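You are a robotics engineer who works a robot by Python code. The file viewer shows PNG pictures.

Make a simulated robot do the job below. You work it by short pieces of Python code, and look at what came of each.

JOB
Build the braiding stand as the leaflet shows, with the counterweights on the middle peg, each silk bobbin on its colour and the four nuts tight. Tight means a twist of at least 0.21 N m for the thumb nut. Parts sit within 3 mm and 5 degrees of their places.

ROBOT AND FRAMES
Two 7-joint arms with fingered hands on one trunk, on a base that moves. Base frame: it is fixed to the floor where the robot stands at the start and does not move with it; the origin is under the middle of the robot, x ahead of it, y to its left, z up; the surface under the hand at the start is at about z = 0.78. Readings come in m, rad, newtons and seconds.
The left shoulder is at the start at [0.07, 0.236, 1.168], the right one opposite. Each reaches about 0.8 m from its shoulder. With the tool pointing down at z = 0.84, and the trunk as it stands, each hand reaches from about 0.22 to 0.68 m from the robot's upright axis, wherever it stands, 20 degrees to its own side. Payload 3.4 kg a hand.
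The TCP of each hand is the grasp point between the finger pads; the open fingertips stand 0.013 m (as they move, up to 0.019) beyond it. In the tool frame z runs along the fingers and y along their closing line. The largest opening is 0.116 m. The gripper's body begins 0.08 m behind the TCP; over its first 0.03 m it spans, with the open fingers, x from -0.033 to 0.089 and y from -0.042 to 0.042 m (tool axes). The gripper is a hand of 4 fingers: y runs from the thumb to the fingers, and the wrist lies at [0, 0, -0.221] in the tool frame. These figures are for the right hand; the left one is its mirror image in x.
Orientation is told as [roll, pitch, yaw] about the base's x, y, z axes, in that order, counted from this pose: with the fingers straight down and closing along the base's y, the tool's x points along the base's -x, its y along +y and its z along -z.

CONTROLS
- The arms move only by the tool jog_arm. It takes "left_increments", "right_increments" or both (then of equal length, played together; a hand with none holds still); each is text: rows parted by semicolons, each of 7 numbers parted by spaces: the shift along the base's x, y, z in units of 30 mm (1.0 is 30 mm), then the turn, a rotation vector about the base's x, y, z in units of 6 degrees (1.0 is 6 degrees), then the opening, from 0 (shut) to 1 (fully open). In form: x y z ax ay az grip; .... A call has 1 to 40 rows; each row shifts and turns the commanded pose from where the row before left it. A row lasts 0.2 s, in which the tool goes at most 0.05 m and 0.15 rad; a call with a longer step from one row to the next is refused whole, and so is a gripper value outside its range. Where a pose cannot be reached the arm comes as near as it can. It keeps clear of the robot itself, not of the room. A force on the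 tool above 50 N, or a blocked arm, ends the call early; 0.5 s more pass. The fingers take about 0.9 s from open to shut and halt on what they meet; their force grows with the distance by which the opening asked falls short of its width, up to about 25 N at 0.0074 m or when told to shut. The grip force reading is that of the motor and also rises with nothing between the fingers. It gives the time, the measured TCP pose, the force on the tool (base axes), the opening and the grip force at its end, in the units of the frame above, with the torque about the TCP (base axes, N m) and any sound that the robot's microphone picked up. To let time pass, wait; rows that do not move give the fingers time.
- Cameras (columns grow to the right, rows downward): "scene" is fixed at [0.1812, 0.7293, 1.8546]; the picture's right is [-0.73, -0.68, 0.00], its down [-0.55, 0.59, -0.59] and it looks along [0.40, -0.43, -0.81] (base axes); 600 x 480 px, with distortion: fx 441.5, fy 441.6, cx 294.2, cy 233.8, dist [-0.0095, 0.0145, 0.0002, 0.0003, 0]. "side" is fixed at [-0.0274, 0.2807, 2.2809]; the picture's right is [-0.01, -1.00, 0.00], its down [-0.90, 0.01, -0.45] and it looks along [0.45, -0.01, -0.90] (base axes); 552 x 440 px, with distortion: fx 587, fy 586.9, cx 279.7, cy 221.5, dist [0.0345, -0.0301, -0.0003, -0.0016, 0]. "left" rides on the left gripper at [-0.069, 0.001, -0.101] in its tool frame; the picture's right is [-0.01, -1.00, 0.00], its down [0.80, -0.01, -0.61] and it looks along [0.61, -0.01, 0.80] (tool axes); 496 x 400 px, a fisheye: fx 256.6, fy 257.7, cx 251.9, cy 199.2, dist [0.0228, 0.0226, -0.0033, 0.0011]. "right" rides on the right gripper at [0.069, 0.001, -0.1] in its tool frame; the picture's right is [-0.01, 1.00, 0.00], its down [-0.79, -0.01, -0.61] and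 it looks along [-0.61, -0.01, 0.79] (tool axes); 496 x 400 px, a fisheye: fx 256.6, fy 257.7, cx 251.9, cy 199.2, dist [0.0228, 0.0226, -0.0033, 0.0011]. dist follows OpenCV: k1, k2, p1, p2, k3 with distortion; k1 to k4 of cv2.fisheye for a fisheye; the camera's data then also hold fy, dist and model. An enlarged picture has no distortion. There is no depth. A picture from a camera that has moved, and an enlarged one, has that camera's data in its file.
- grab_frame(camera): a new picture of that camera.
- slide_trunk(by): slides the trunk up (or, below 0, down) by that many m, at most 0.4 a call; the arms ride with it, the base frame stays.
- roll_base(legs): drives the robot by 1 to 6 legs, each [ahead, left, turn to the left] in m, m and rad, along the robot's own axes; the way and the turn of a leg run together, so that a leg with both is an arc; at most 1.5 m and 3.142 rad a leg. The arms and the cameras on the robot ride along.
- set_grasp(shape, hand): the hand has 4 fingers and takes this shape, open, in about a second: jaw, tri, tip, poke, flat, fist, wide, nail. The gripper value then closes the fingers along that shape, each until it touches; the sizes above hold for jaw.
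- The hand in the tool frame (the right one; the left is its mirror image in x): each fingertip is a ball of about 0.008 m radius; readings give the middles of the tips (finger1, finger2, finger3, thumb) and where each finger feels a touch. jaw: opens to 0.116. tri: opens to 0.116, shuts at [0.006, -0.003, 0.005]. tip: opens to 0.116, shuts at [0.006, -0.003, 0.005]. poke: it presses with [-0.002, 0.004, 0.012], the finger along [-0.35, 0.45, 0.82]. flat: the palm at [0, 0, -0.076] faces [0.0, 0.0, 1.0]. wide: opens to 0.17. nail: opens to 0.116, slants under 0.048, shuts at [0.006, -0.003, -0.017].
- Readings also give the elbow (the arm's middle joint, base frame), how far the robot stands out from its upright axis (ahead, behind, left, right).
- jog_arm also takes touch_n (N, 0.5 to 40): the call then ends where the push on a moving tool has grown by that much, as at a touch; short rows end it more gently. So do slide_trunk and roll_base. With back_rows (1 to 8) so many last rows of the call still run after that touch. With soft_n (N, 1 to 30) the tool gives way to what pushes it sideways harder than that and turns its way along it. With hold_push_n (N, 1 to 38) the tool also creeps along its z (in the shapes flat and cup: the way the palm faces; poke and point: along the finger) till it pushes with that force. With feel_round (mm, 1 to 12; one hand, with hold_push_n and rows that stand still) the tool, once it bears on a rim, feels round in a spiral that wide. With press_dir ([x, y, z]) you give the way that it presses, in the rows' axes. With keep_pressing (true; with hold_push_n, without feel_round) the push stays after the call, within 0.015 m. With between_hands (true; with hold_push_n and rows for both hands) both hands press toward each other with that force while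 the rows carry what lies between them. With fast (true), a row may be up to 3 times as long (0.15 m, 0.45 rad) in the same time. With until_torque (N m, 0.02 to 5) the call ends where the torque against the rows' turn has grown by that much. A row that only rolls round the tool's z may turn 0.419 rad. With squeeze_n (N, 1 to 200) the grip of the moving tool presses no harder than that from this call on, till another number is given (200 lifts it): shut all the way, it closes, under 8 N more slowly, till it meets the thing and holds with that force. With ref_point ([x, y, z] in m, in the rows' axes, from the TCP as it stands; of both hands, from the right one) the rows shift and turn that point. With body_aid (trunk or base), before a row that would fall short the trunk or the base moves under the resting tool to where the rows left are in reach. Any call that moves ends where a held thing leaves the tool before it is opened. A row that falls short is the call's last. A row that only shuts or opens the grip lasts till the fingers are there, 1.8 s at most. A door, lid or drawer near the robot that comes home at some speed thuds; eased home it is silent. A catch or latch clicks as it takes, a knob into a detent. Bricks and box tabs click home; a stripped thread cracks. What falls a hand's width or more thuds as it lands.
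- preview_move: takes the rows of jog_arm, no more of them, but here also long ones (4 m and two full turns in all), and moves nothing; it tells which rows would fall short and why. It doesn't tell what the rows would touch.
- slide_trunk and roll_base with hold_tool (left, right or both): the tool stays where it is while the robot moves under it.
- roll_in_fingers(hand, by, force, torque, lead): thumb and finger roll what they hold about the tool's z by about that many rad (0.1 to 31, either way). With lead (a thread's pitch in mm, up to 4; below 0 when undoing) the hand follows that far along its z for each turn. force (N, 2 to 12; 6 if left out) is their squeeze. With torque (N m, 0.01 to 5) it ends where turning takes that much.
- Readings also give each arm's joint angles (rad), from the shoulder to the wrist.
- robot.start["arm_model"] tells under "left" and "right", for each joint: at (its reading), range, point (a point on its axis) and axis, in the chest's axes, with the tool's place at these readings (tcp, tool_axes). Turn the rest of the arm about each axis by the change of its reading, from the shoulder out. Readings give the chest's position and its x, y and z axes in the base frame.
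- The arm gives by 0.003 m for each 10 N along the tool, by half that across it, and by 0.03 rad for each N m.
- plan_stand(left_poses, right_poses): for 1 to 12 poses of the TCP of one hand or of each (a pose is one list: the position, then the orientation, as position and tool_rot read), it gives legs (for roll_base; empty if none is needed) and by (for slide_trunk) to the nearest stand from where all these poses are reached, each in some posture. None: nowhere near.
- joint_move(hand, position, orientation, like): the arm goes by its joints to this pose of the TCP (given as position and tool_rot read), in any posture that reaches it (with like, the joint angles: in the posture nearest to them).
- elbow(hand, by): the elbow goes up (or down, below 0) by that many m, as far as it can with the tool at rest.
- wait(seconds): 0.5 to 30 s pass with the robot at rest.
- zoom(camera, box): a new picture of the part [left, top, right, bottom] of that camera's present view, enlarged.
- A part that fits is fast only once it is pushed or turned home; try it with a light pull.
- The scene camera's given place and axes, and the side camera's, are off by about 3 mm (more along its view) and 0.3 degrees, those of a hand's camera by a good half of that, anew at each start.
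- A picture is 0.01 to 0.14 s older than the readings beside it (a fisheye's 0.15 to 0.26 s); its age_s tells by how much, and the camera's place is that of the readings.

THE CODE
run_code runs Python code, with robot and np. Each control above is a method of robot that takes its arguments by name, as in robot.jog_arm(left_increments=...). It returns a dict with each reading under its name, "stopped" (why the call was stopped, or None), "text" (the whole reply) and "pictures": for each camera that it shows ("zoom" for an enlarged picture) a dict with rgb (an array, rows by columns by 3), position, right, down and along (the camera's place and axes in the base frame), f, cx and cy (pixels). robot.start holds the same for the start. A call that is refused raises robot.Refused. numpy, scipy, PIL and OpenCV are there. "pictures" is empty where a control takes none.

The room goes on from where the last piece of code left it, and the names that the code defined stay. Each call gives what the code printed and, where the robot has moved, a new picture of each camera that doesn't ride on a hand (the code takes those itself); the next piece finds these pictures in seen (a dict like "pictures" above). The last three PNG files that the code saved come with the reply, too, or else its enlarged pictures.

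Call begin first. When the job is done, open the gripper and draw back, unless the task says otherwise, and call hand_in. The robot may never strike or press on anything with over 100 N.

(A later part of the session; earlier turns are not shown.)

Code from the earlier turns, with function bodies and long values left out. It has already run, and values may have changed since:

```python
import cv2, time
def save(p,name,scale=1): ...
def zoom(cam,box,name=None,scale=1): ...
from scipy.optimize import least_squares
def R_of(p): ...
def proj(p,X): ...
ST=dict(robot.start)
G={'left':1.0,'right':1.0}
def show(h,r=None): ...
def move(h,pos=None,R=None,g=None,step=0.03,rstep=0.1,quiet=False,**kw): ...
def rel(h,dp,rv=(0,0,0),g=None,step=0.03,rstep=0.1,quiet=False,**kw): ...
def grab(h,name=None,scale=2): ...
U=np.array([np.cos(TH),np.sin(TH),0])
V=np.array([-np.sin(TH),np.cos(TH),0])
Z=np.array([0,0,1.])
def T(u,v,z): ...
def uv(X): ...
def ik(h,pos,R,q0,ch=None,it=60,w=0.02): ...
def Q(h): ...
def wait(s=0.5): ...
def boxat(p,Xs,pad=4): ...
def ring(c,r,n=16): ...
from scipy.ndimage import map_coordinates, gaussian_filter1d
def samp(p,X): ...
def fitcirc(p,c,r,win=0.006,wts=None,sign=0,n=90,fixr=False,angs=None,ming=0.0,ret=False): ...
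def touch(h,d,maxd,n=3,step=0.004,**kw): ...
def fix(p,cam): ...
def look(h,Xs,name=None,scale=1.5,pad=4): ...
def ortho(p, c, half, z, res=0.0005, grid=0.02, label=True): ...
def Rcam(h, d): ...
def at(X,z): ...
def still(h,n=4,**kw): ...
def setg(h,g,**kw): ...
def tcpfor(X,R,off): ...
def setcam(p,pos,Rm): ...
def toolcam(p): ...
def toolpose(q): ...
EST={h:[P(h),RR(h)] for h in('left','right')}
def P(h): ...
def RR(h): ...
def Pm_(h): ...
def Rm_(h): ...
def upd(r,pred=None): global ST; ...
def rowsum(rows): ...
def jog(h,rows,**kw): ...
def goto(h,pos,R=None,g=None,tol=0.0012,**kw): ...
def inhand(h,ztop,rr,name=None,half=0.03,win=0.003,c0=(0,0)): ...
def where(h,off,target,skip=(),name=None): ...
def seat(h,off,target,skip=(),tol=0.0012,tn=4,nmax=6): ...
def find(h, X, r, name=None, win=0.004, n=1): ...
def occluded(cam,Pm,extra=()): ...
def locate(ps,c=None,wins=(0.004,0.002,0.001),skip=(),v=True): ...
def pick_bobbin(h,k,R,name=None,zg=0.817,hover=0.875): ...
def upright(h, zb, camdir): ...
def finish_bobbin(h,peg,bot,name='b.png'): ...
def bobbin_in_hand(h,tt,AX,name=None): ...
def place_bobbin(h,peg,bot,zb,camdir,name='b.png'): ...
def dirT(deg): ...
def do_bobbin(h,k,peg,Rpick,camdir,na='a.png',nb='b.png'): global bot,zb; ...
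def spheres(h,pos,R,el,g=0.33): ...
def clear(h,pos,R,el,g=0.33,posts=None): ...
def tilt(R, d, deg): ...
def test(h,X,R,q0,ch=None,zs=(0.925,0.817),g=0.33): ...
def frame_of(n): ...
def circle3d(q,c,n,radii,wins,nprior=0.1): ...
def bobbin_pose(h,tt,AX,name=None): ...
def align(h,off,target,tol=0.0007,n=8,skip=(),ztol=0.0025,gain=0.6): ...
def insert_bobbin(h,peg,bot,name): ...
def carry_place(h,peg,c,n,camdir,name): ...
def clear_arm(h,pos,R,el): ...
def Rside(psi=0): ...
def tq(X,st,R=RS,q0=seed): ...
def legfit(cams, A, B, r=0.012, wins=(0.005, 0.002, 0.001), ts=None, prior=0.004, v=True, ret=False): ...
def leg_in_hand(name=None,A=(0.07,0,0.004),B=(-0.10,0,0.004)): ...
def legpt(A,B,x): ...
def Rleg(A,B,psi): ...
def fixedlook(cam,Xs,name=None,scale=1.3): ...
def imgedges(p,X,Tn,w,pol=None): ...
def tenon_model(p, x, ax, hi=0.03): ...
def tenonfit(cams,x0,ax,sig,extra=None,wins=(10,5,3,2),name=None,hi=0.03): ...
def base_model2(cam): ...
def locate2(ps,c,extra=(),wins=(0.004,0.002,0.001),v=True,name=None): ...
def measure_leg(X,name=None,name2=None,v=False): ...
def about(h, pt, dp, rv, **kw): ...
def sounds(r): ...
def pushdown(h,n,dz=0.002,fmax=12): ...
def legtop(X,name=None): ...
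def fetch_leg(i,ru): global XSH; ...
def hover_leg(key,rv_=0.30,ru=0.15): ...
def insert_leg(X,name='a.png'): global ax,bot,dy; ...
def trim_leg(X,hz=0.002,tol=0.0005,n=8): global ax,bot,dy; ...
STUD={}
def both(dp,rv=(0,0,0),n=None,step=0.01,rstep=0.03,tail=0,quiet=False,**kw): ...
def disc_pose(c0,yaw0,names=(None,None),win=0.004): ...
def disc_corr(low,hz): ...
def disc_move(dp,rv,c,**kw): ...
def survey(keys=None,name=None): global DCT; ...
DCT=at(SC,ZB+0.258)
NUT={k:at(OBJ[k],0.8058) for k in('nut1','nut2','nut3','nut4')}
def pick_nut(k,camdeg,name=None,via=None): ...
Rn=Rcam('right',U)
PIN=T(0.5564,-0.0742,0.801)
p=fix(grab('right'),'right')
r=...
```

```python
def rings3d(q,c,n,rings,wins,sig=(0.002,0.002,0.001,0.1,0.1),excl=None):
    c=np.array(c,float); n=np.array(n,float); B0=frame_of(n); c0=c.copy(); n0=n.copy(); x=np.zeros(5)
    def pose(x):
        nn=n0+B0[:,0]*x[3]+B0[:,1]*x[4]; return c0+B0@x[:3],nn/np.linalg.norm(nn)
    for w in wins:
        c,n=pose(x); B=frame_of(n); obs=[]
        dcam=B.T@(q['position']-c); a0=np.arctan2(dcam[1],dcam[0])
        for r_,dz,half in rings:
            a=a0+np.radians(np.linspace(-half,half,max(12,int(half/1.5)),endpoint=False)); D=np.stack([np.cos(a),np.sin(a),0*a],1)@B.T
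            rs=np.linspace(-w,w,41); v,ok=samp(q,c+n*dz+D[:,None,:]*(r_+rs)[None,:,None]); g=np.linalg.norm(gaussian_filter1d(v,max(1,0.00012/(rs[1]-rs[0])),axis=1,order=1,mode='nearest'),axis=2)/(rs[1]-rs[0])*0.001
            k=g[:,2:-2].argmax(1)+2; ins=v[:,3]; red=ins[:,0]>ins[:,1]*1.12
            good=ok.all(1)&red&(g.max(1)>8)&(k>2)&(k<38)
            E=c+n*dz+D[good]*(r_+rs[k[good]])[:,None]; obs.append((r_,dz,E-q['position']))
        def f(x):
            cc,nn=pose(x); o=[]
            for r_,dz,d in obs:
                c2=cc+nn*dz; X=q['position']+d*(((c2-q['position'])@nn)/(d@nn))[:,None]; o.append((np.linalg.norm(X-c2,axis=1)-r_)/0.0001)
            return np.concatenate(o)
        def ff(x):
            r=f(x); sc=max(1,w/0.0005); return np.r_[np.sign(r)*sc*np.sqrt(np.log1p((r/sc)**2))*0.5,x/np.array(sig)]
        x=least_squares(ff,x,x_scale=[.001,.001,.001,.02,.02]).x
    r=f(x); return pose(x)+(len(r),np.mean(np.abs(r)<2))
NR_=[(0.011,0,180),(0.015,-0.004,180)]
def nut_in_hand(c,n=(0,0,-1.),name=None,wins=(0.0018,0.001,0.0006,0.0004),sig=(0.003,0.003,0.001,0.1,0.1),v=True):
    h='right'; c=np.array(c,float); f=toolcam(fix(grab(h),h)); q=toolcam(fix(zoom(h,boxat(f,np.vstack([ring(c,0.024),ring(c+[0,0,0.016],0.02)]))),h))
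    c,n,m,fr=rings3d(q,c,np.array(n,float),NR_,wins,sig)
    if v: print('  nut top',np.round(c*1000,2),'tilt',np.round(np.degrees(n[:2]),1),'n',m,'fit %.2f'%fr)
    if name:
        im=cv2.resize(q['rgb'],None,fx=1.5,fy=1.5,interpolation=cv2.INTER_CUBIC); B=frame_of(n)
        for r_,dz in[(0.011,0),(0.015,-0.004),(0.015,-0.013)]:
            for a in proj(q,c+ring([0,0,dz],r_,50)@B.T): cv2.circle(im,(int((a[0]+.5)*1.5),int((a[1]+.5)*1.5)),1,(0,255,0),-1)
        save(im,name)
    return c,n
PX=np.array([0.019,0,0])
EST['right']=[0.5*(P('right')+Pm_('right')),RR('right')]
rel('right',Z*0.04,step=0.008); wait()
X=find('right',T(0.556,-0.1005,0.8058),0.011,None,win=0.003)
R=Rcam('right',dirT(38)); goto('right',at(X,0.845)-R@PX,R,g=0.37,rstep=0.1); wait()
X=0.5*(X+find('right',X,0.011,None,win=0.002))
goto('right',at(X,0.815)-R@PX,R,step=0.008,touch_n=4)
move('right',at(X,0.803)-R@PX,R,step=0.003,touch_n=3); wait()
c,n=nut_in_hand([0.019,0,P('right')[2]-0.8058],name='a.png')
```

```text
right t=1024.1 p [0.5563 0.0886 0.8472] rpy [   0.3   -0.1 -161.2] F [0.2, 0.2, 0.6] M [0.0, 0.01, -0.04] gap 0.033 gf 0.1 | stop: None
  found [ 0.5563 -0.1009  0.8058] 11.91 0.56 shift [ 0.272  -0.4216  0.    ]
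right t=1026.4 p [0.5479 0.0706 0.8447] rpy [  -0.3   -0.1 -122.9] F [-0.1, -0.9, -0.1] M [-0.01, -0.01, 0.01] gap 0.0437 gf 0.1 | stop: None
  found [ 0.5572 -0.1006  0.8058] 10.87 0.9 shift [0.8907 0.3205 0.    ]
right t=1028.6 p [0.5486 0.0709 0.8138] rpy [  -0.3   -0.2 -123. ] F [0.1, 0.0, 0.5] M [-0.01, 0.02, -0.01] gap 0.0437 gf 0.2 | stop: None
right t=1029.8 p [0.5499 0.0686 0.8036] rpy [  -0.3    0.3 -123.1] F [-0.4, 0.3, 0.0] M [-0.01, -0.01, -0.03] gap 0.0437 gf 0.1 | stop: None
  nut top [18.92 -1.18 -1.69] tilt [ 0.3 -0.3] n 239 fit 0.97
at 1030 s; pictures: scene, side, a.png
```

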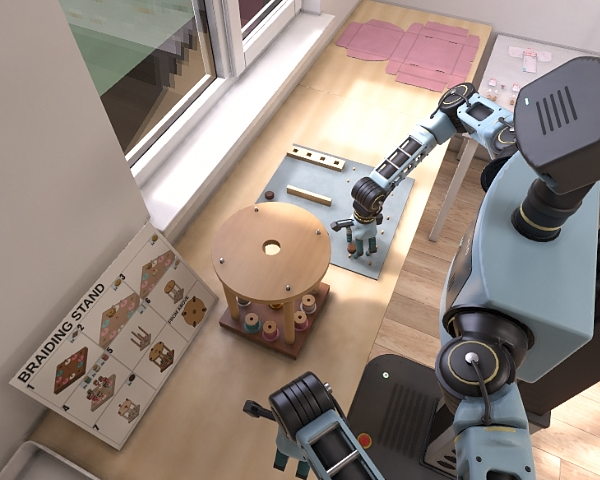

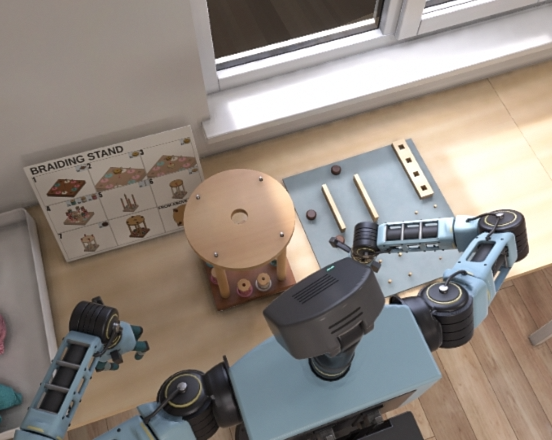

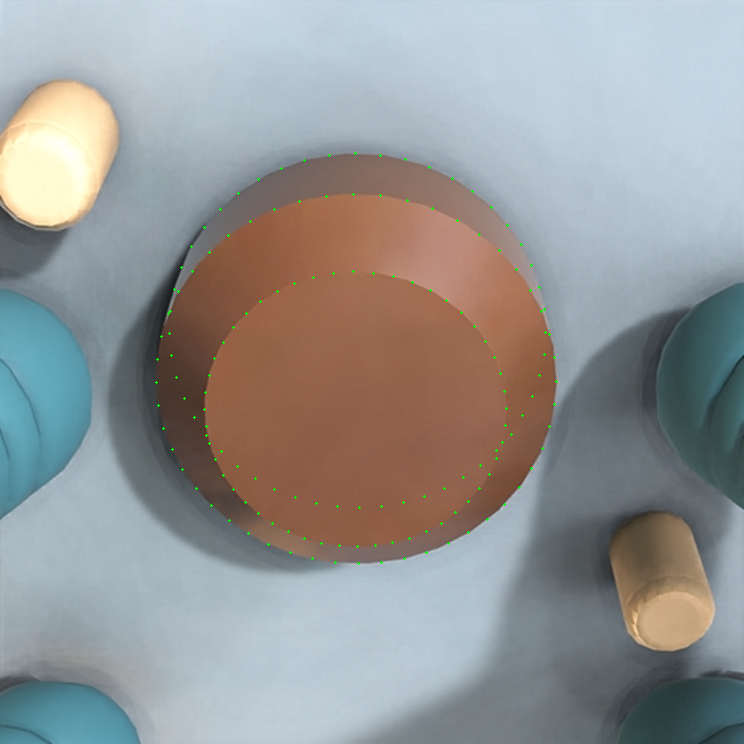

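```python
import inspect
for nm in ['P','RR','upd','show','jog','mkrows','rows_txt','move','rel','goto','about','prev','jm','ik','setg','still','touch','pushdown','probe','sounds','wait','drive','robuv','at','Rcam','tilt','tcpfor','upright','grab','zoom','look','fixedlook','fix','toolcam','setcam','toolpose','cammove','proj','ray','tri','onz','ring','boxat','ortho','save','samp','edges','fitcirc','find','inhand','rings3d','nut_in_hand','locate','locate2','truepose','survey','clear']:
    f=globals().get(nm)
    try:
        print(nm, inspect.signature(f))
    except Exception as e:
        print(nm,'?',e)
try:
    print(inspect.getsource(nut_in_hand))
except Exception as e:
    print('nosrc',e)
print(P('right'),uv(P('right')),RR('right'),Q('right'))
print(c,n,PX)
p=grab('right')
print(type(p), p.keys() if hasattr(p,'keys') else '')
from PIL import Image
Image.fromarray(p['rgb']).resize((992,800)).save('a.png')
```

```text
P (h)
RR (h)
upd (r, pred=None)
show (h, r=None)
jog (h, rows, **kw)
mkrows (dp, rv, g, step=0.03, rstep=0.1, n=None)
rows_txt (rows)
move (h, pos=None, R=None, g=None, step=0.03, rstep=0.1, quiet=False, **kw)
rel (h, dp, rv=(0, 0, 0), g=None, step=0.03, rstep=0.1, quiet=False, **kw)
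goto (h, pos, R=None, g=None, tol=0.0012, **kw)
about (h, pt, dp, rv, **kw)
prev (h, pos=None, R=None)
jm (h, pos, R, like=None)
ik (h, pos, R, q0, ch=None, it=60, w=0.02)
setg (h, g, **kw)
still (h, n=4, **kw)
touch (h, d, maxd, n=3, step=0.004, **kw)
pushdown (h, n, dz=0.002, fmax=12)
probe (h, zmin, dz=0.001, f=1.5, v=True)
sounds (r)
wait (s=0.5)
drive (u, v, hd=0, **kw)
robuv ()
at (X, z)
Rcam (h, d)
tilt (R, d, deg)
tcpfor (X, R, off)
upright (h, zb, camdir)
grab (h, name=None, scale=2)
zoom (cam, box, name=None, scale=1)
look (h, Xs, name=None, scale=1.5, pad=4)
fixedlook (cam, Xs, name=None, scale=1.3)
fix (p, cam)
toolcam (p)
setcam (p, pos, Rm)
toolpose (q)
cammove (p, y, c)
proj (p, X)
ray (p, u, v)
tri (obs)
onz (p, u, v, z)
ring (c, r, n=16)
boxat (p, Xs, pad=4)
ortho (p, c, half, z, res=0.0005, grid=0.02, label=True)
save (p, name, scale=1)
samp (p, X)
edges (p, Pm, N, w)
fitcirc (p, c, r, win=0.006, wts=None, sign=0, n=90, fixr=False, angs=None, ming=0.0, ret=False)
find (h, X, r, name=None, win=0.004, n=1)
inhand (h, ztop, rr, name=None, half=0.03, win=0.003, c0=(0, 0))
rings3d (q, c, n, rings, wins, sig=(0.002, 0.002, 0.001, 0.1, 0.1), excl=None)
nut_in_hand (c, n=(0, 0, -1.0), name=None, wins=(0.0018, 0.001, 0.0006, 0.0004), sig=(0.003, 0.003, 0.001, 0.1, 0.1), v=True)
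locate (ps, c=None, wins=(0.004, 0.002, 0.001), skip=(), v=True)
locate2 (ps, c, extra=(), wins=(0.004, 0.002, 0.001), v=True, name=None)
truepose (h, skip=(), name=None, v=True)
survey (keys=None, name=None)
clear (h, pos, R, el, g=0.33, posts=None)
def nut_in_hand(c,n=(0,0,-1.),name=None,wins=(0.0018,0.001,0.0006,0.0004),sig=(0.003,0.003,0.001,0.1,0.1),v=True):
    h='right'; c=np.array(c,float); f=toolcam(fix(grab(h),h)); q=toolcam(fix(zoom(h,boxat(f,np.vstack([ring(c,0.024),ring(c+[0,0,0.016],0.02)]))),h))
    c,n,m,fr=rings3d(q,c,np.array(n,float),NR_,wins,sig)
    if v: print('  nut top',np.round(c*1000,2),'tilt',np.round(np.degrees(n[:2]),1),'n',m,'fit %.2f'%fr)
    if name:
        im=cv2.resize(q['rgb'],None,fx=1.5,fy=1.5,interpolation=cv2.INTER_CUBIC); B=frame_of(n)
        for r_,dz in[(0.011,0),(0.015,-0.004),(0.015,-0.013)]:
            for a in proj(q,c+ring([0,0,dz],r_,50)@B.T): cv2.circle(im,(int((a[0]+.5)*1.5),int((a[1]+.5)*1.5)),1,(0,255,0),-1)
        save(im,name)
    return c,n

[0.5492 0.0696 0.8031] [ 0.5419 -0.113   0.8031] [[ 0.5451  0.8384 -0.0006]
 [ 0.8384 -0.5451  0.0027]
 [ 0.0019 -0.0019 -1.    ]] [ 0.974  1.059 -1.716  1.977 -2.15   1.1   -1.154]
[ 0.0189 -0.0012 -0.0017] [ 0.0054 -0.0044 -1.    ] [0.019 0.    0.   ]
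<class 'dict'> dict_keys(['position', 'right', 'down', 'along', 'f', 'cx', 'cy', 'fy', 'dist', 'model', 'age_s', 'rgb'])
at 1030 s; pictures: a.png
```

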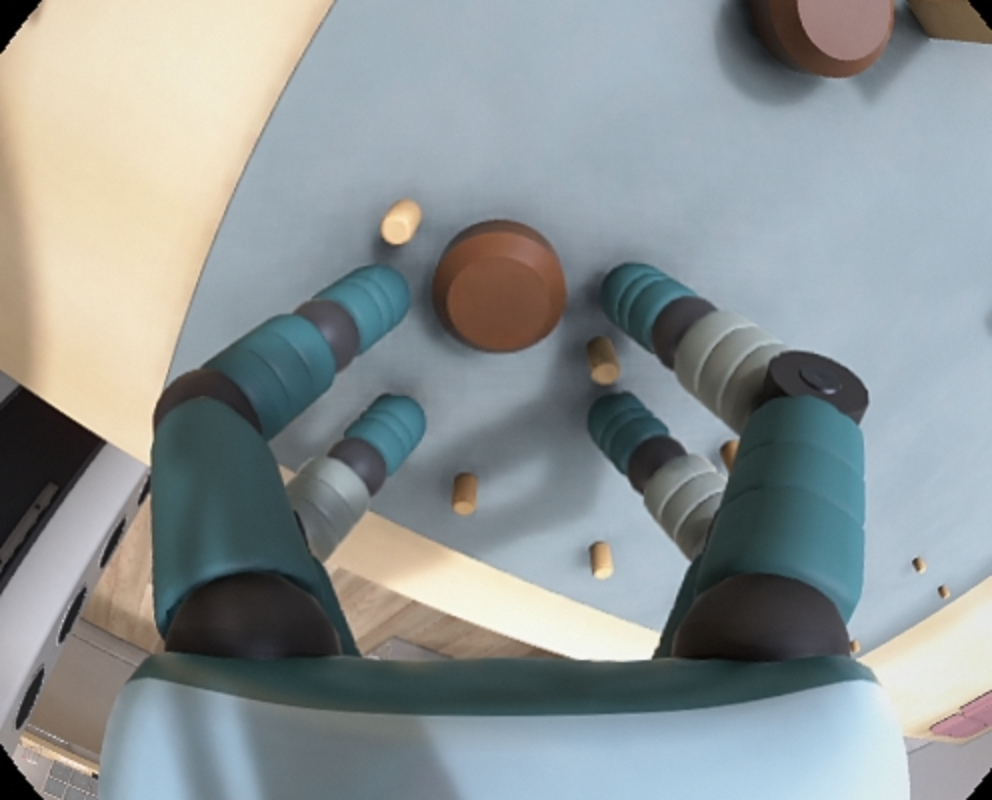

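```python
print(NR_)
Image.fromarray(p['rgb']).resize((248,200)).save('a.png')
```

```text
[(0.011, 0, 180), (0.015, -0.004, 180)]
at 1030 s; pictures: a.png
```

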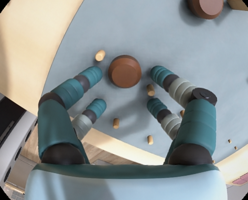

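```python
h='right'
rel(h,RR(h)@np.array([0,-0.001,0.001]),quiet=True); still(h,2)
c,n=nut_in_hand(c+[0,0.001,-0.001],n)
r=setg(h,0.0,squeeze_n=6); print(r['text'])
F=still(h,4); print(F)
c,n=nut_in_hand(c,n,'a.png')
grab(h,'b.png')
```

```text
nut top [18.8  -0.15 -2.35] tilt [ 0.4 -0.3] n 239 fit 0.98
time: 1032.8
left_position: [0.2868, 0.6079, 1.0376]
left_tool_rot: [0.0, 0.002, 0.416]
left_contact_force: [0.0, -0.5, 0.1]
left_mean force: [-0.09, 0.02, -0.21]
left_moment: [0.0, -0.03, -0.02]
left_finger_gap: 0.0343
left_grip_force: 0.0
left_shape: jaw
left_fingertips: [[-0.0193, 0.0252, 0.005], [0.0198, 0.0256, 0.0041], [0.0188, -0.0244, 0.0048], [-0.0193, -0.0245, 0.0048]]
left_joint angles: [1.169, 1.948, -1.253, 2.513, -1.532, 1.421, -0.901]
left_elbow: [-0.0115, 0.6556, 1.3045]
right_position: [0.5502, 0.0696, 0.8031]
right_tool_rot: [-0.006, 0.008, -2.147]
right_contact_force: [0.2, 0.1, 0.5]
right_mean force: [0.09, -0.17, 0.07]
right_moment: [0.0, 0.01, -0.03]
right_finger_gap: 0.0253
right_grip_force: 0.1
right_shape: jaw
right_fingertips: [[0.0198, 0.022, 0.005], [-0.0186, 0.013, 0.0038], [-0.0189, -0.0155, 0.004], [0.0191, -0.0229, 0.0039]]
right_joint angles: [0.972, 1.058, -1.716, 1.979, -2.152, 1.1, -1.152]
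right_elbow: [0.4835, -0.1907, 1.1745]
right joints allow a turn about the tool's z of: [4.363, -1.92]
trunk travel left (down, up): [-0.771, 0.169]
robot x, y, heading: [0.1422, 0.1796, 0.332]
stands out: [0.428, 0.263, 0.569, 0.527]
chest position: [0.1474, 0.1807, 1.2662]
chest axes: [[0.9459, 0.3246, -0.0014], [-0.3246, 0.9459, -0.0004], [0.0012, 0.0008, 1.0]]
[-0.16 -0.08  0.37]
  nut top [18.93  0.17 -2.16] tilt [ 0.2 -0.3] n 229 fit 0.97
at 1034 s; pictures: scene, side, a.png, b.png
```

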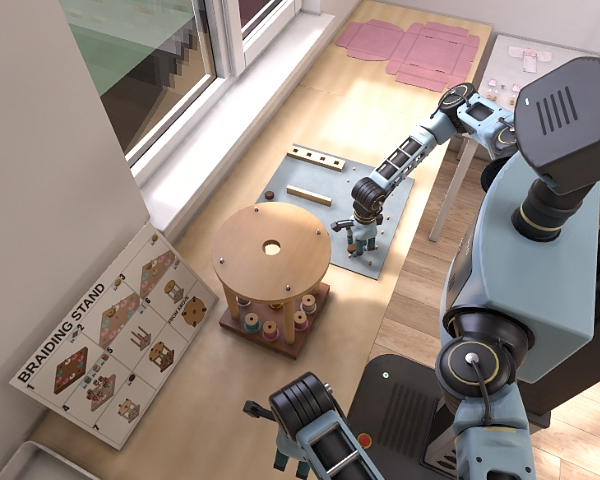

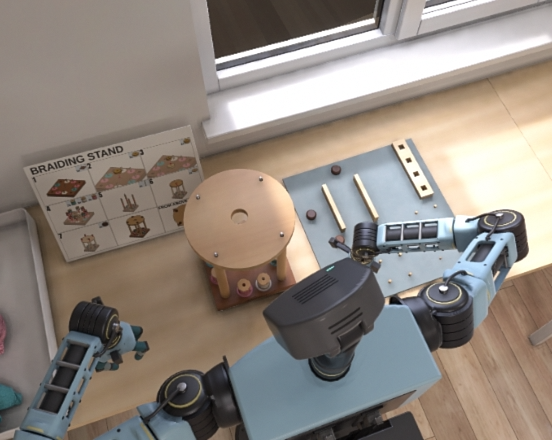

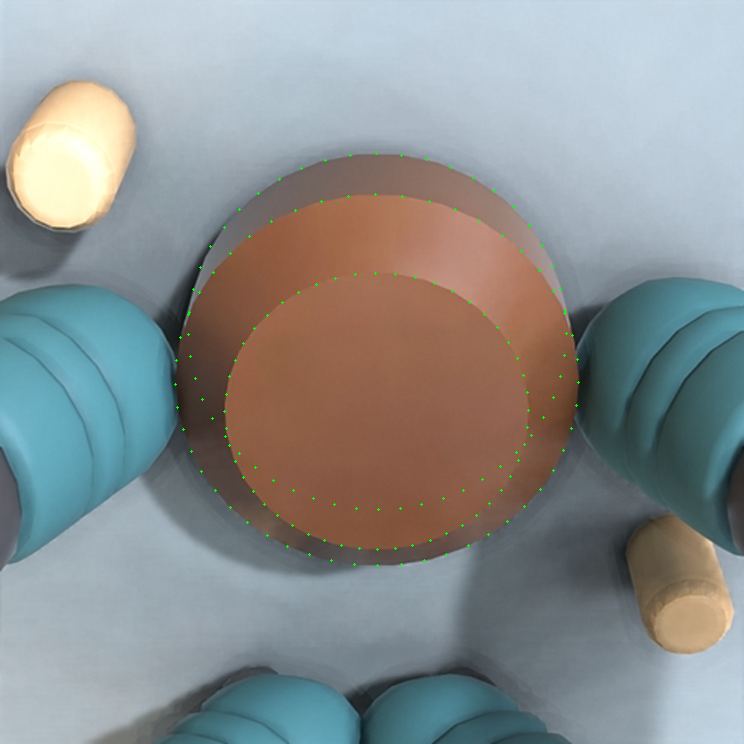

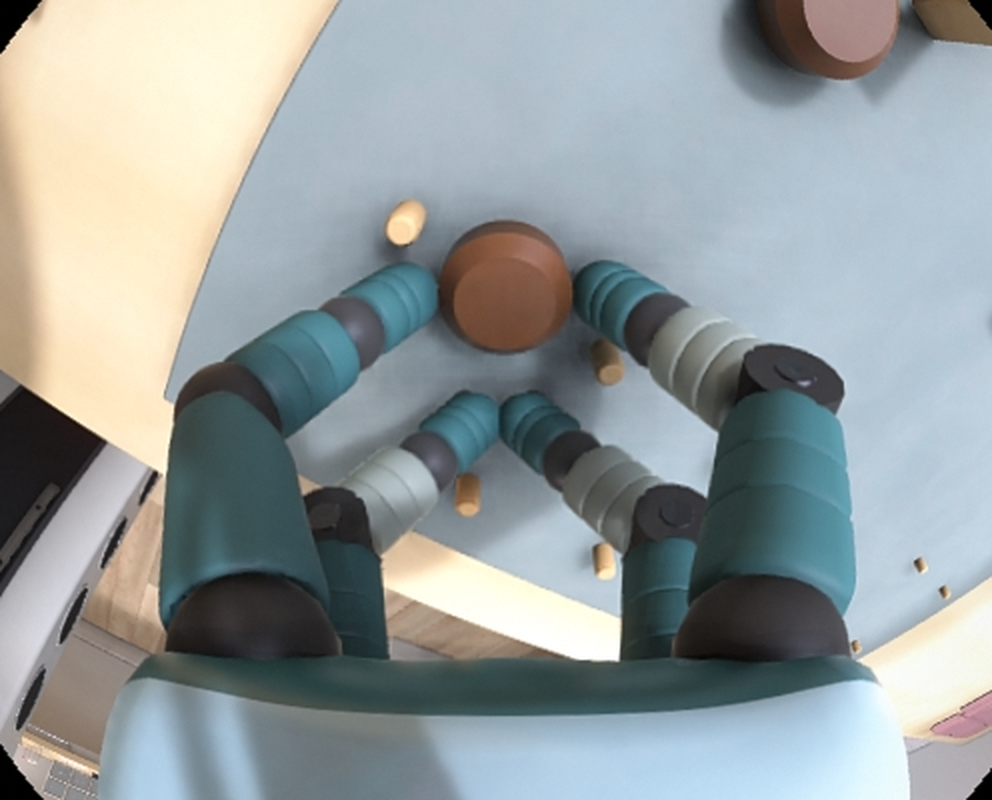

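```python
show(h); print({k:v for k,v in ST.items() if k.startswith('right') and ('touch' in k or 'finger' in k)})
rel(h,[0,0,0.025],step=0.008)
c,n=nut_in_hand(c,n,'a.png')
print(ST['text'])
```

```text
right t=1034.3 p [0.55   0.0697 0.8034] rpy [  -0.3    0.3 -123.1] F [1.0, -1.0, 0.0] M [0.0, 0.03, -0.01] gap 0.0187 gf 5.7 | stop: None
{'right_finger_gap': 0.0187, 'right_fingertips': [[0.0192, 0.0213, 0.004], [-0.0203, 0.0044, 0.005], [-0.0191, -0.0077, 0.0053], [0.0191, -0.0229, 0.0039]], 'right_touch': [[0.0196, 0.0138, 0.0046], None, None, [0.018, -0.0149, 0.004]]}
right t=1035.6 p [0.5488 0.0696 0.8276] rpy [  -0.3    0.3 -123.1] F [0.7, -0.2, -0.3] M [0.02, 0.01, 0.0] gap 0.0183 gf 6.1 | stop: None
  nut top [18.96 -0.65 -2.47] tilt [ 0.2 -0.3] n 212 fit 0.99
time: 1035.6
left_position: [0.2867, 0.6078, 1.0377]
left_tool_rot: [0.0, 0.002, 0.416]
left_contact_force: [0.1, 0.4, -0.4]
left_moment: [0.02, 0.0, -0.02]
left_finger_gap: 0.0343
left_grip_force: 0.0
left_shape: jaw
left_fingertips: [[-0.0193, 0.0252, 0.005], [0.0198, 0.0256, 0.0041], [0.0188, -0.0244, 0.0048], [-0.0193, -0.0245, 0.0048]]
left_joint angles: [1.169, 1.948, -1.253, 2.513, -1.532, 1.421, -0.901]
left_elbow: [-0.0115, 0.6556, 1.3045]
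right_position: [0.5488, 0.0696, 0.8276]
right_tool_rot: [-0.005, 0.006, -2.148]
right_contact_force: [0.7, -0.2, -0.3]
right_moment: [0.02, 0.01, 0.0]
right_finger_gap: 0.0183
right_grip_force: 6.1
right_shape: jaw
right_fingertips: [[0.0185, 0.02, 0.0035], [-0.0191, 0.004, 0.0041], [-0.0191, -0.0077, 0.0053], [0.0187, -0.0207, 0.0039]]
right_touch: [[0.0191, 0.0142, 0.004], -, -, [0.0187, -0.0171, 0.005]]
right_joint angles: [1.007, 1.103, -1.691, 2.053, -2.119, 1.152, -1.152]
right_elbow: [0.4824, -0.1986, 1.1819]
right joints allow a turn about the tool's z of: [4.887, -1.92]
trunk travel left (down, up): [-0.771, 0.169]
robot x, y, heading: [0.1422, 0.1796, 0.332]
stands out: [0.427, 0.263, 0.569, 0.533]
chest position: [0.1474, 0.1806, 1.2662]
chest axes: [[0.9458, 0.3246, -0.0013], [-0.3246, 0.9458, -0.0003], [0.0012, 0.0007, 1.0]]
at 1036 s; pictures: scene, side, a.png
```

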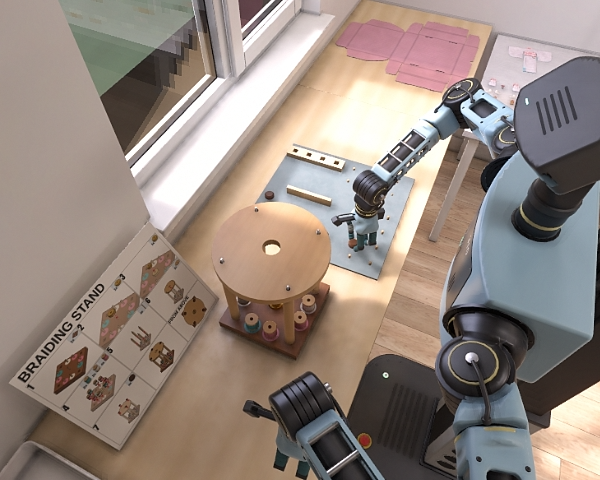

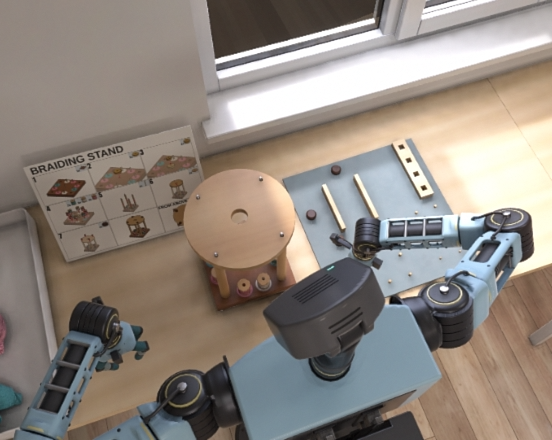

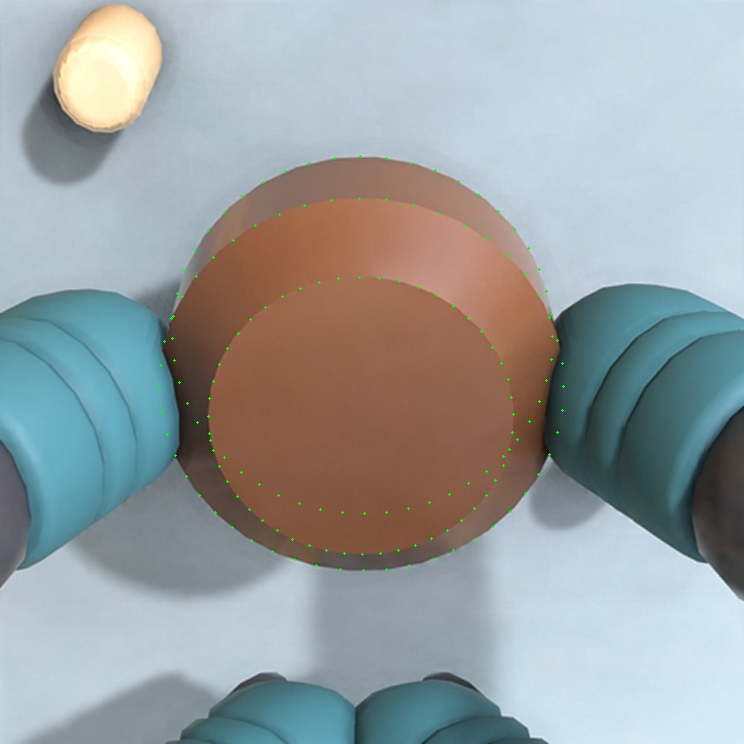

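```python
r=upd(robot.slide_trunk(by=0.12)); show(h); EST['right']=[Pm_('right'),Rm_('right')]; EST['left']=[Pm_('left'),Rm_('left')]
r=move(h,at(P(h),1.125),step=0.02)
c,n=nut_in_hand(c,n)
print(Q(h),ST['chest position'],uv(ST['right_elbow']))
q=Q(h)
for k in ['NR','FR','NL','FL']:
    print(k,uv(STUD[k]))
    q=Q(h)
    for ang in [60,105,140,60,0,-60,-120,-170]:
        R=Rcam(h,dirT(ang)); pos=tcpfor(at(STUD[k],1.09),R,np.array([0.019,0,0]))
        q,e,el=ik(h,pos,R,q); print('  ',ang,np.round(q,2),round(e,4),np.round(uv(el),3))
grab(h,'a.png',1)
```

```text
right t=1037.7 p [0.5498 0.0696 0.9468] rpy [  -0.3    0.3 -123. ] F [-0.3, -0.2, -0.2] M [-0.01, -0.01, 0.0] gap 0.0183 gf 6.1 | stop: None
right t=1040.0 p [0.5494 0.0676 1.1231] rpy [  -0.3    0.5 -123. ] F [-0.4, 0.2, -0.5] M [-0.01, 0.0, 0.02] gap 0.0183 gf 6.2 | stop: None
  nut top [19.03 -0.64 -2.49] tilt [ 0.2 -0.3] n 221 fit 0.97
[ 1.311  1.288 -1.447  2.354 -1.709  1.524 -1.169] [0.1462, 0.1814, 1.383] [ 0.364  -0.3704  1.3605]
NR [0.603  0.0772 1.0776]
   60 [ 1.31  0.54 -1.52  1.92 -1.81  1.56 -1.25] 0.0 [ 0.504 -0.231  1.32 ]
   105 [ 1.36  0.54 -1.57  1.86 -1.77  1.53 -2.08] 0.0001 [ 0.508 -0.228  1.331]
   140 [ 1.39  0.5  -1.59  1.81 -1.75  1.5  -2.7 ] 0.0 [ 0.513 -0.22   1.337]
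   60 [ 1.32  0.55 -1.53  1.91 -1.81  1.56 -1.25] 0.0 [ 0.505 -0.231  1.322]
   0 [ 1.25  0.49 -1.47  1.92 -1.85  1.62 -0.17] 0.0 [ 0.506 -0.218  1.305]
   -60 [ 1.18  0.42 -1.39  1.84 -1.91  1.68  0.85] 0.0 [ 0.507 -0.198  1.288]
   -120 [ 1.1   0.38 -1.29  1.76 -1.98  1.74  1.81] 0.0 [ 0.503 -0.188  1.271]
   -170 [ 1.02  0.38 -1.19  1.76 -2.05  1.8   2.61] 0.0 [ 0.494 -0.191  1.255]
FR [0.7581 0.0746 1.0774]
   60 [ 1.37  0.25 -1.49  1.12 -1.76  1.52 -1.75] 0.0001 [ 0.531 -0.154  1.333]
   105 [ 1.4   0.21 -1.52  1.02 -1.72  1.5  -2.6 ] 0.0002 [ 0.533 -0.143  1.338]
   140 [ 1.42  0.3  -1.55  1.17 -1.78  1.46 -3.  ] 0.0598 [ 0.531 -0.167  1.344]
   60 [ 1.36  0.25 -1.47  1.12 -1.77  1.53 -1.76] 0.0002 [ 0.531 -0.154  1.331]
   0 [ 1.33  0.23 -1.43  1.15 -1.82  1.56 -0.67] 0.0 [ 0.53  -0.147  1.323]
   -60 [ 1.31  0.13 -1.37  1.03 -1.87  1.57  0.34] 0.0 [ 0.531 -0.122  1.319]
   -120 [ 1.3   0.05 -1.31  0.86 -1.93  1.58  1.29] 0.0 [ 0.531 -0.101  1.318]
   -170 [ 1.29  0.05 -1.25  0.82 -1.99  1.6   2.11] 0.0001 [ 0.53  -0.101  1.316]
NL [0.6058 0.2328 1.0774]
   60 [ 1.33 -0.01 -1.54  1.43 -1.81  1.57 -1.18] 0.0001 [ 0.529 -0.081  1.319]
   105 [ 1.37 -0.02 -1.58  1.38 -1.76  1.53 -2.  ] 0.0001 [ 0.531 -0.079  1.329]
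   140 [ 1.4  -0.05 -1.6   1.3  -1.73  1.51 -2.65] 0.0 [ 0.531 -0.07   1.336]
   60 [ 1.34 -0.01 -1.55  1.43 -1.8   1.56 -1.18] 0.0 [ 0.53  -0.081  1.321]
   0 [ 1.28 -0.07 -1.5   1.4  -1.87  1.61 -0.12] 0.0 [ 0.524 -0.066  1.308]
   -60 [ 1.22 -0.15 -1.43  1.28 -1.96  1.65  0.87] 0.0 [ 0.516 -0.044  1.297]
   -120 [ 1.17 -0.19 -1.33  1.19 -2.06  1.7   1.82] 0.0 [ 0.509 -0.035  1.286]
   -170 [ 1.1  -0.17 -1.24  1.21 -2.16  1.76  2.64] 0.0001 [ 0.504 -0.041  1.271]
FL [0.7609 0.2295 1.0774]
   60 [ 1.42 -0.4  -1.57  0.35 -1.67  1.44 -1.87] 0.0104 [0.502 0.02  1.348]
   105 [ 1.43 -0.4  -1.57  0.32 -1.67  1.43 -2.68] 0.0187 [0.502 0.02  1.349]
   140 [ 1.6  -0.4  -2.12  0.56 -1.18  1.26 -3.  ] 0.0587 [0.506 0.016 1.376]
   60 [ 1.42 -0.4  -1.58  0.35 -1.67  1.44 -1.87] 0.0104 [0.502 0.02  1.348]
   0 [ 1.42 -0.4  -1.57  0.41 -1.68  1.44 -0.76] 0.0129 [0.502 0.02  1.347]
   -60 [ 1.42 -0.4  -1.57  0.42 -1.68  1.42  0.31] 0.0273 [0.502 0.02  1.347]
   -120 [ 1.42 -0.4  -1.57  0.39 -1.68  1.39  1.32] 0.0388 [0.502 0.02  1.348]
   -170 [ 1.43 -0.4  -1.57  0.34 -1.67  1.39  2.15] 0.038 [0.502 0.02  1.349]
at 1040 s; pictures: scene, side, a.png
```

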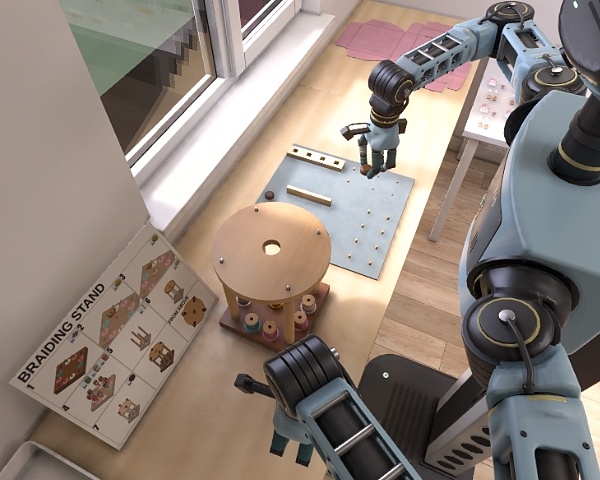

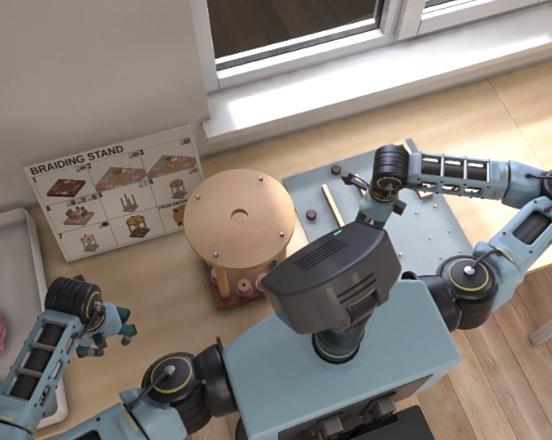

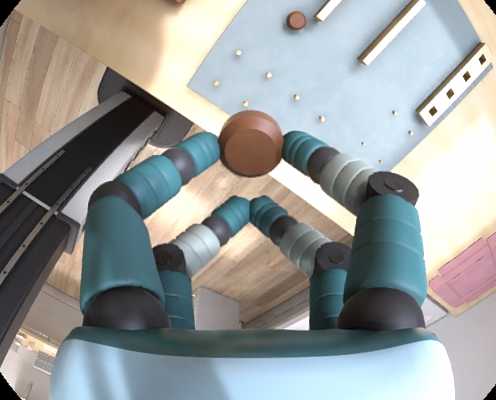

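```python
k='NR'
R=upright(h,n,dirT(105))
print(R)
cb=c-n*0.016   # nut bottom centre in the tool frame
pos=tcpfor(at(STUD[k],STUD[k][2]+0.06),R,cb)
move(h,at(P(h),pos[2]),step=0.02,quiet=True)
goto(h,pos,R,step=0.02,rstep=0.08)
print(Q(h),uv(ST['right_elbow']))
f=fix(grab(h,'a.png'),h)
z=look(h,ring(STUD[k],0.03),'b.png')
```

```text
[[-0.5592  0.829  -0.006 ]
 [ 0.829   0.5592 -0.0009]
 [ 0.0026 -0.0055 -1.    ]]
right t=1044.6 p [0.5543 0.254  1.152 ] rpy [ -0.4   0.1 -56. ] F [0.0, -0.2, -0.1] M [0.0, 0.01, 0.04] gap 0.0183 gf 6.0 | stop: None
[ 1.466  0.546 -1.485  1.908 -1.641  1.632 -2.047] [ 0.5159 -0.2317  1.3573]
at 1045 s; pictures: scene, side, a.png, b.png
```

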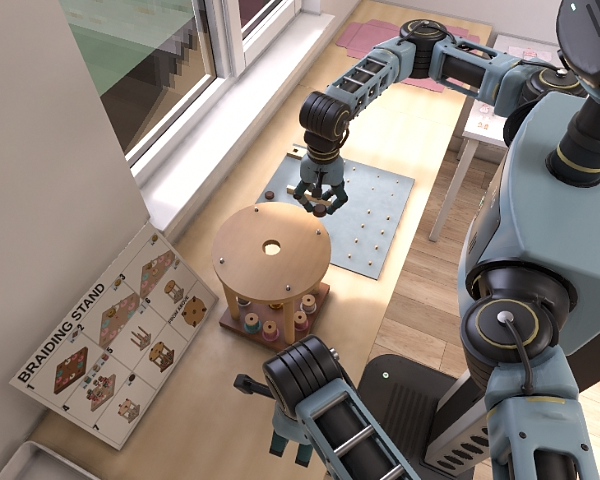

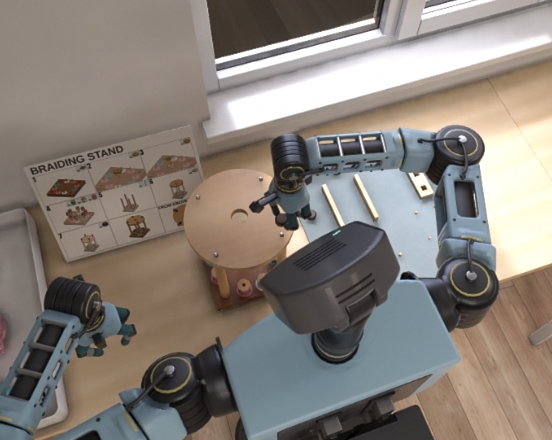

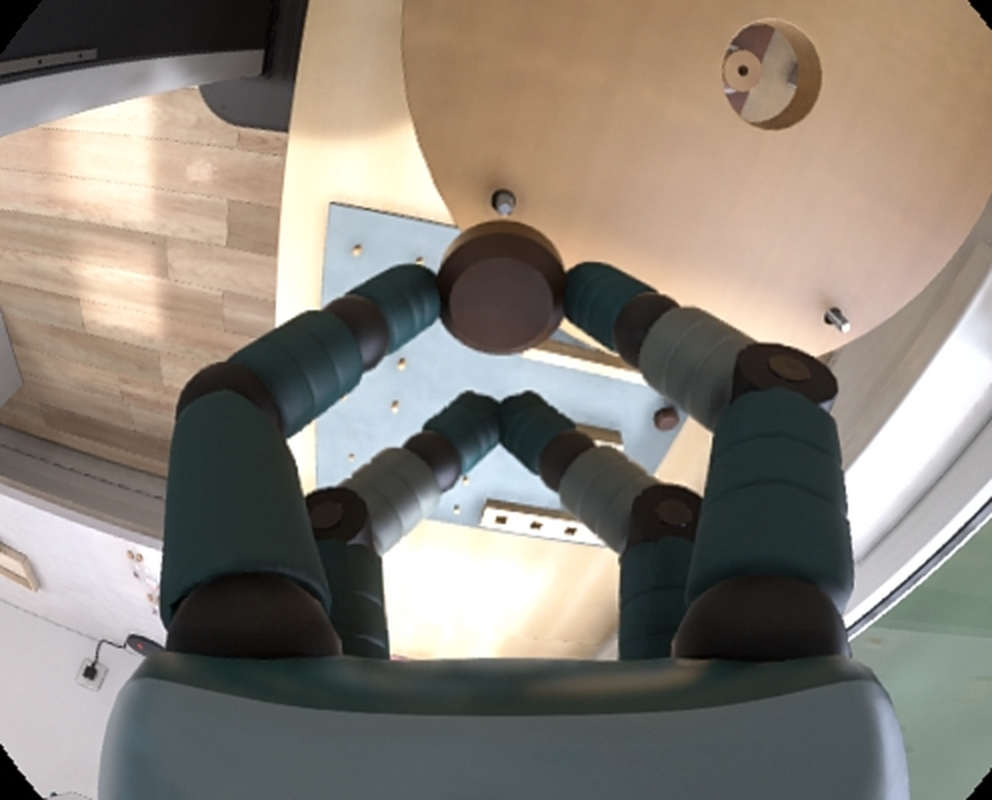

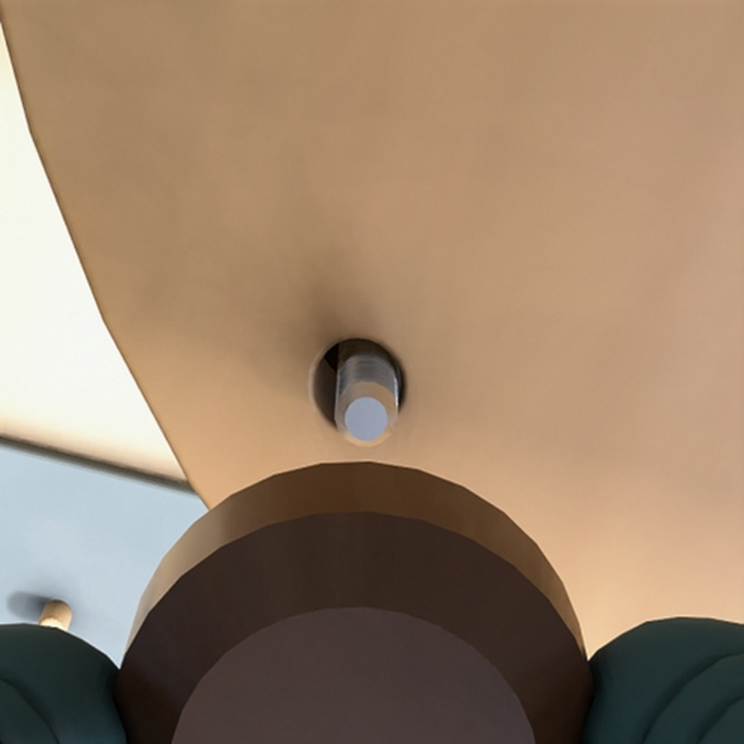

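```python
def disc_in_tool(h='right',name=None,wins=(0.004,0.002,0.001),v=True):
    Rt=RR(h); c=Rt.T@(DCT-P(h)); n0=Rt.T@Z; B=frame_of(n0); c0=c.copy()
    f=toolcam(fix(grab(h),h)); ps=[(f,0.13,720)]
    try:
        q=toolcam(fix(zoom(h,boxat(f,c+ring([0,0,0],0.027)@B.T)),h)); ps.append((q,0.0199,180))
    except Exception as e: print('no zoom',e); ps.append((f,0.0199,90))
    x=np.zeros(5)
    def pose(x):
        nn=n0+B[:,0]*x[3]+B[:,1]*x[4]; return c0+B@x[:3],nn/np.linalg.norm(nn)
    for w in wins:
        c,n=pose(x); Bn=frame_of(n); obs=[]
        for q,r_,m in ps:
            a=np.linspace(0,2*np.pi,m,endpoint=False); D=np.stack([np.cos(a),np.sin(a),0*a],1)@Bn.T
            rs=np.linspace(-w,w,41); X=c+D[:,None,:]*(r_+rs)[None,:,None]; vv,ok=samp(q,X)
            g=np.linalg.norm(gaussian_filter1d(vv,max(1,0.0002/(rs[1]-rs[0])),axis=1,order=1,mode='nearest'),axis=2)/(rs[1]-rs[0])*0.001
            kk=g[:,2:-2].argmax(1)+2; ins,_=samp(q,c+D*(r_+(-1 if r_>0.1 else 1)*(w+0.001)))
            wood=(ins[:,0]>ins[:,1]*1.08)&(ins[:,1]>ins[:,2]*1.03)&(ins[:,0]>110)
            near=np.linalg.norm(X[:,20]-q['position'],axis=1)<0.25
            good=ok.all(1)&wood&near&(g.max(1)>8)&(kk>2)&(kk<38)
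            E=c+D[good]*(r_+rs[kk[good]])[:,None]; obs.append((r_,E-q['position']))
        cam=f['position']
        def fr(x):
            cc,nn=pose(x); o=[]
            for r_,d in obs:
                X=cam+d*(((cc-cam)@nn)/(d@nn))[:,None]; o.append((np.linalg.norm(X-cc,axis=1)-r_)/(0.0004 if r_>0.1 else 0.0002))
            return np.concatenate(o)
        def ff(x):
            r=fr(x); sc=max(1,w/0.001); return np.r_[np.sign(r)*sc*np.sqrt(np.log1p((r/sc)**2))*0.5,x/np.array([.004,.004,.001,.003,.003])]
        x=least_squares(ff,x,x_scale=[.001,.001,.001,.005,.005]).x
    c,n=pose(x); r=fr(x)
    if v: print('  disc: n',[len(o[1]) for o in obs],'fit %.2f'%np.mean(np.abs(r)<1.5),'shift(table)',np.round((uv(DCT+Rt@(c-c0))-uv(DCT))*1000,2),'tilt',np.round(np.degrees(x[3:]),2))
    if name:
        im=cv2.resize(f['rgb'],None,fx=2,fy=2,interpolation=cv2.INTER_CUBIC)
        for r_,d in obs:
            X=cam+d*(((c-cam)@n)/(d@n))[:,None]
            if len(X):
                for a in proj(f,X): cv2.circle(im,(int((a[0]+.5)*2),int((a[1]+.5)*2)),1,(0,255,0),-1)
        save(im,name)
    return c,n,f
def stud_in_tool(k,cd,nd,f,h='right',name=None):
    s0=cd+RR(h).T@(STUD[k]-DCT); B=frame_of(nd)
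    q=toolcam(fix(zoom(h,boxat(f,s0+ring([0,0,0],0.022)@B.T)),h))
    # work in the disc's own frame
    qd=setcam(q,B.T@(q['position']-cd),B.T@R_of(q).T); s=B.T@(s0-cd); s[2]=0.0104
    best=None
    for dx in(-0.0015,0,0.0015):
        for dy in(-0.0015,0,0.0015):
            o=fitcirc(qd,s+[dx,dy,0],0.002,0.0008)
            if o and abs(o[1]-0.002)<0.00025 and (best is None or o[2]>best[2]): best=o
    print('  stud',np.round((best[0]-s)*1000,2),round(best[1]*1000,2),round(best[2],2))
    if name:
        im=cv2.resize(q['rgb'],None,fx=1.5,fy=1.5,interpolation=cv2.INTER_CUBIC)
        for a in proj(qd,ring(best[0],best[1],24)): cv2.circle(im,(int((a[0]+.5)*1.5),int((a[1]+.5)*1.5)),1,(0,255,0),-1)
        save(im,name)
    return cd+B@best[0]
for i in range(2):
    cd,nd,f=disc_in_tool(name='a.png')
    s=stud_in_tool(k,cd,nd,f,name='b.png')
    SV=RR(h)@(s-cd); print(np.round(s*1000,2),np.round(SV*1000,2),np.round((STUD[k]-DCT)*1000,2))
c,n=nut_in_hand(c,n,'c.png')
```

```text
disc: n [96, 172] fit 0.67 shift(table) [ 0.2  -0.43  1.21] tilt [-0.15  0.27]
  stud [-0.16  0.05  0.  ] 1.98 1.0
[17.95  0.23 73.92] [-49.52 -97.65   9.81] [-49.57 -97.5   11.2 ]
  disc: n [89, 172] fit 0.69 shift(table) [ 0.2  -0.45  1.23] tilt [-0.12  0.26]
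  stud [-0.11  0.04  0.  ] 1.98 1.0
[17.98  0.23 73.85] [-49.55 -97.61   9.86] [-49.57 -97.5   11.2 ]
  nut top [19.03 -0.61 -2.46] tilt [ 0.2 -0.2] n 216 fit 0.98
at 1045 s; pictures: a.png, b.png, c.png
```

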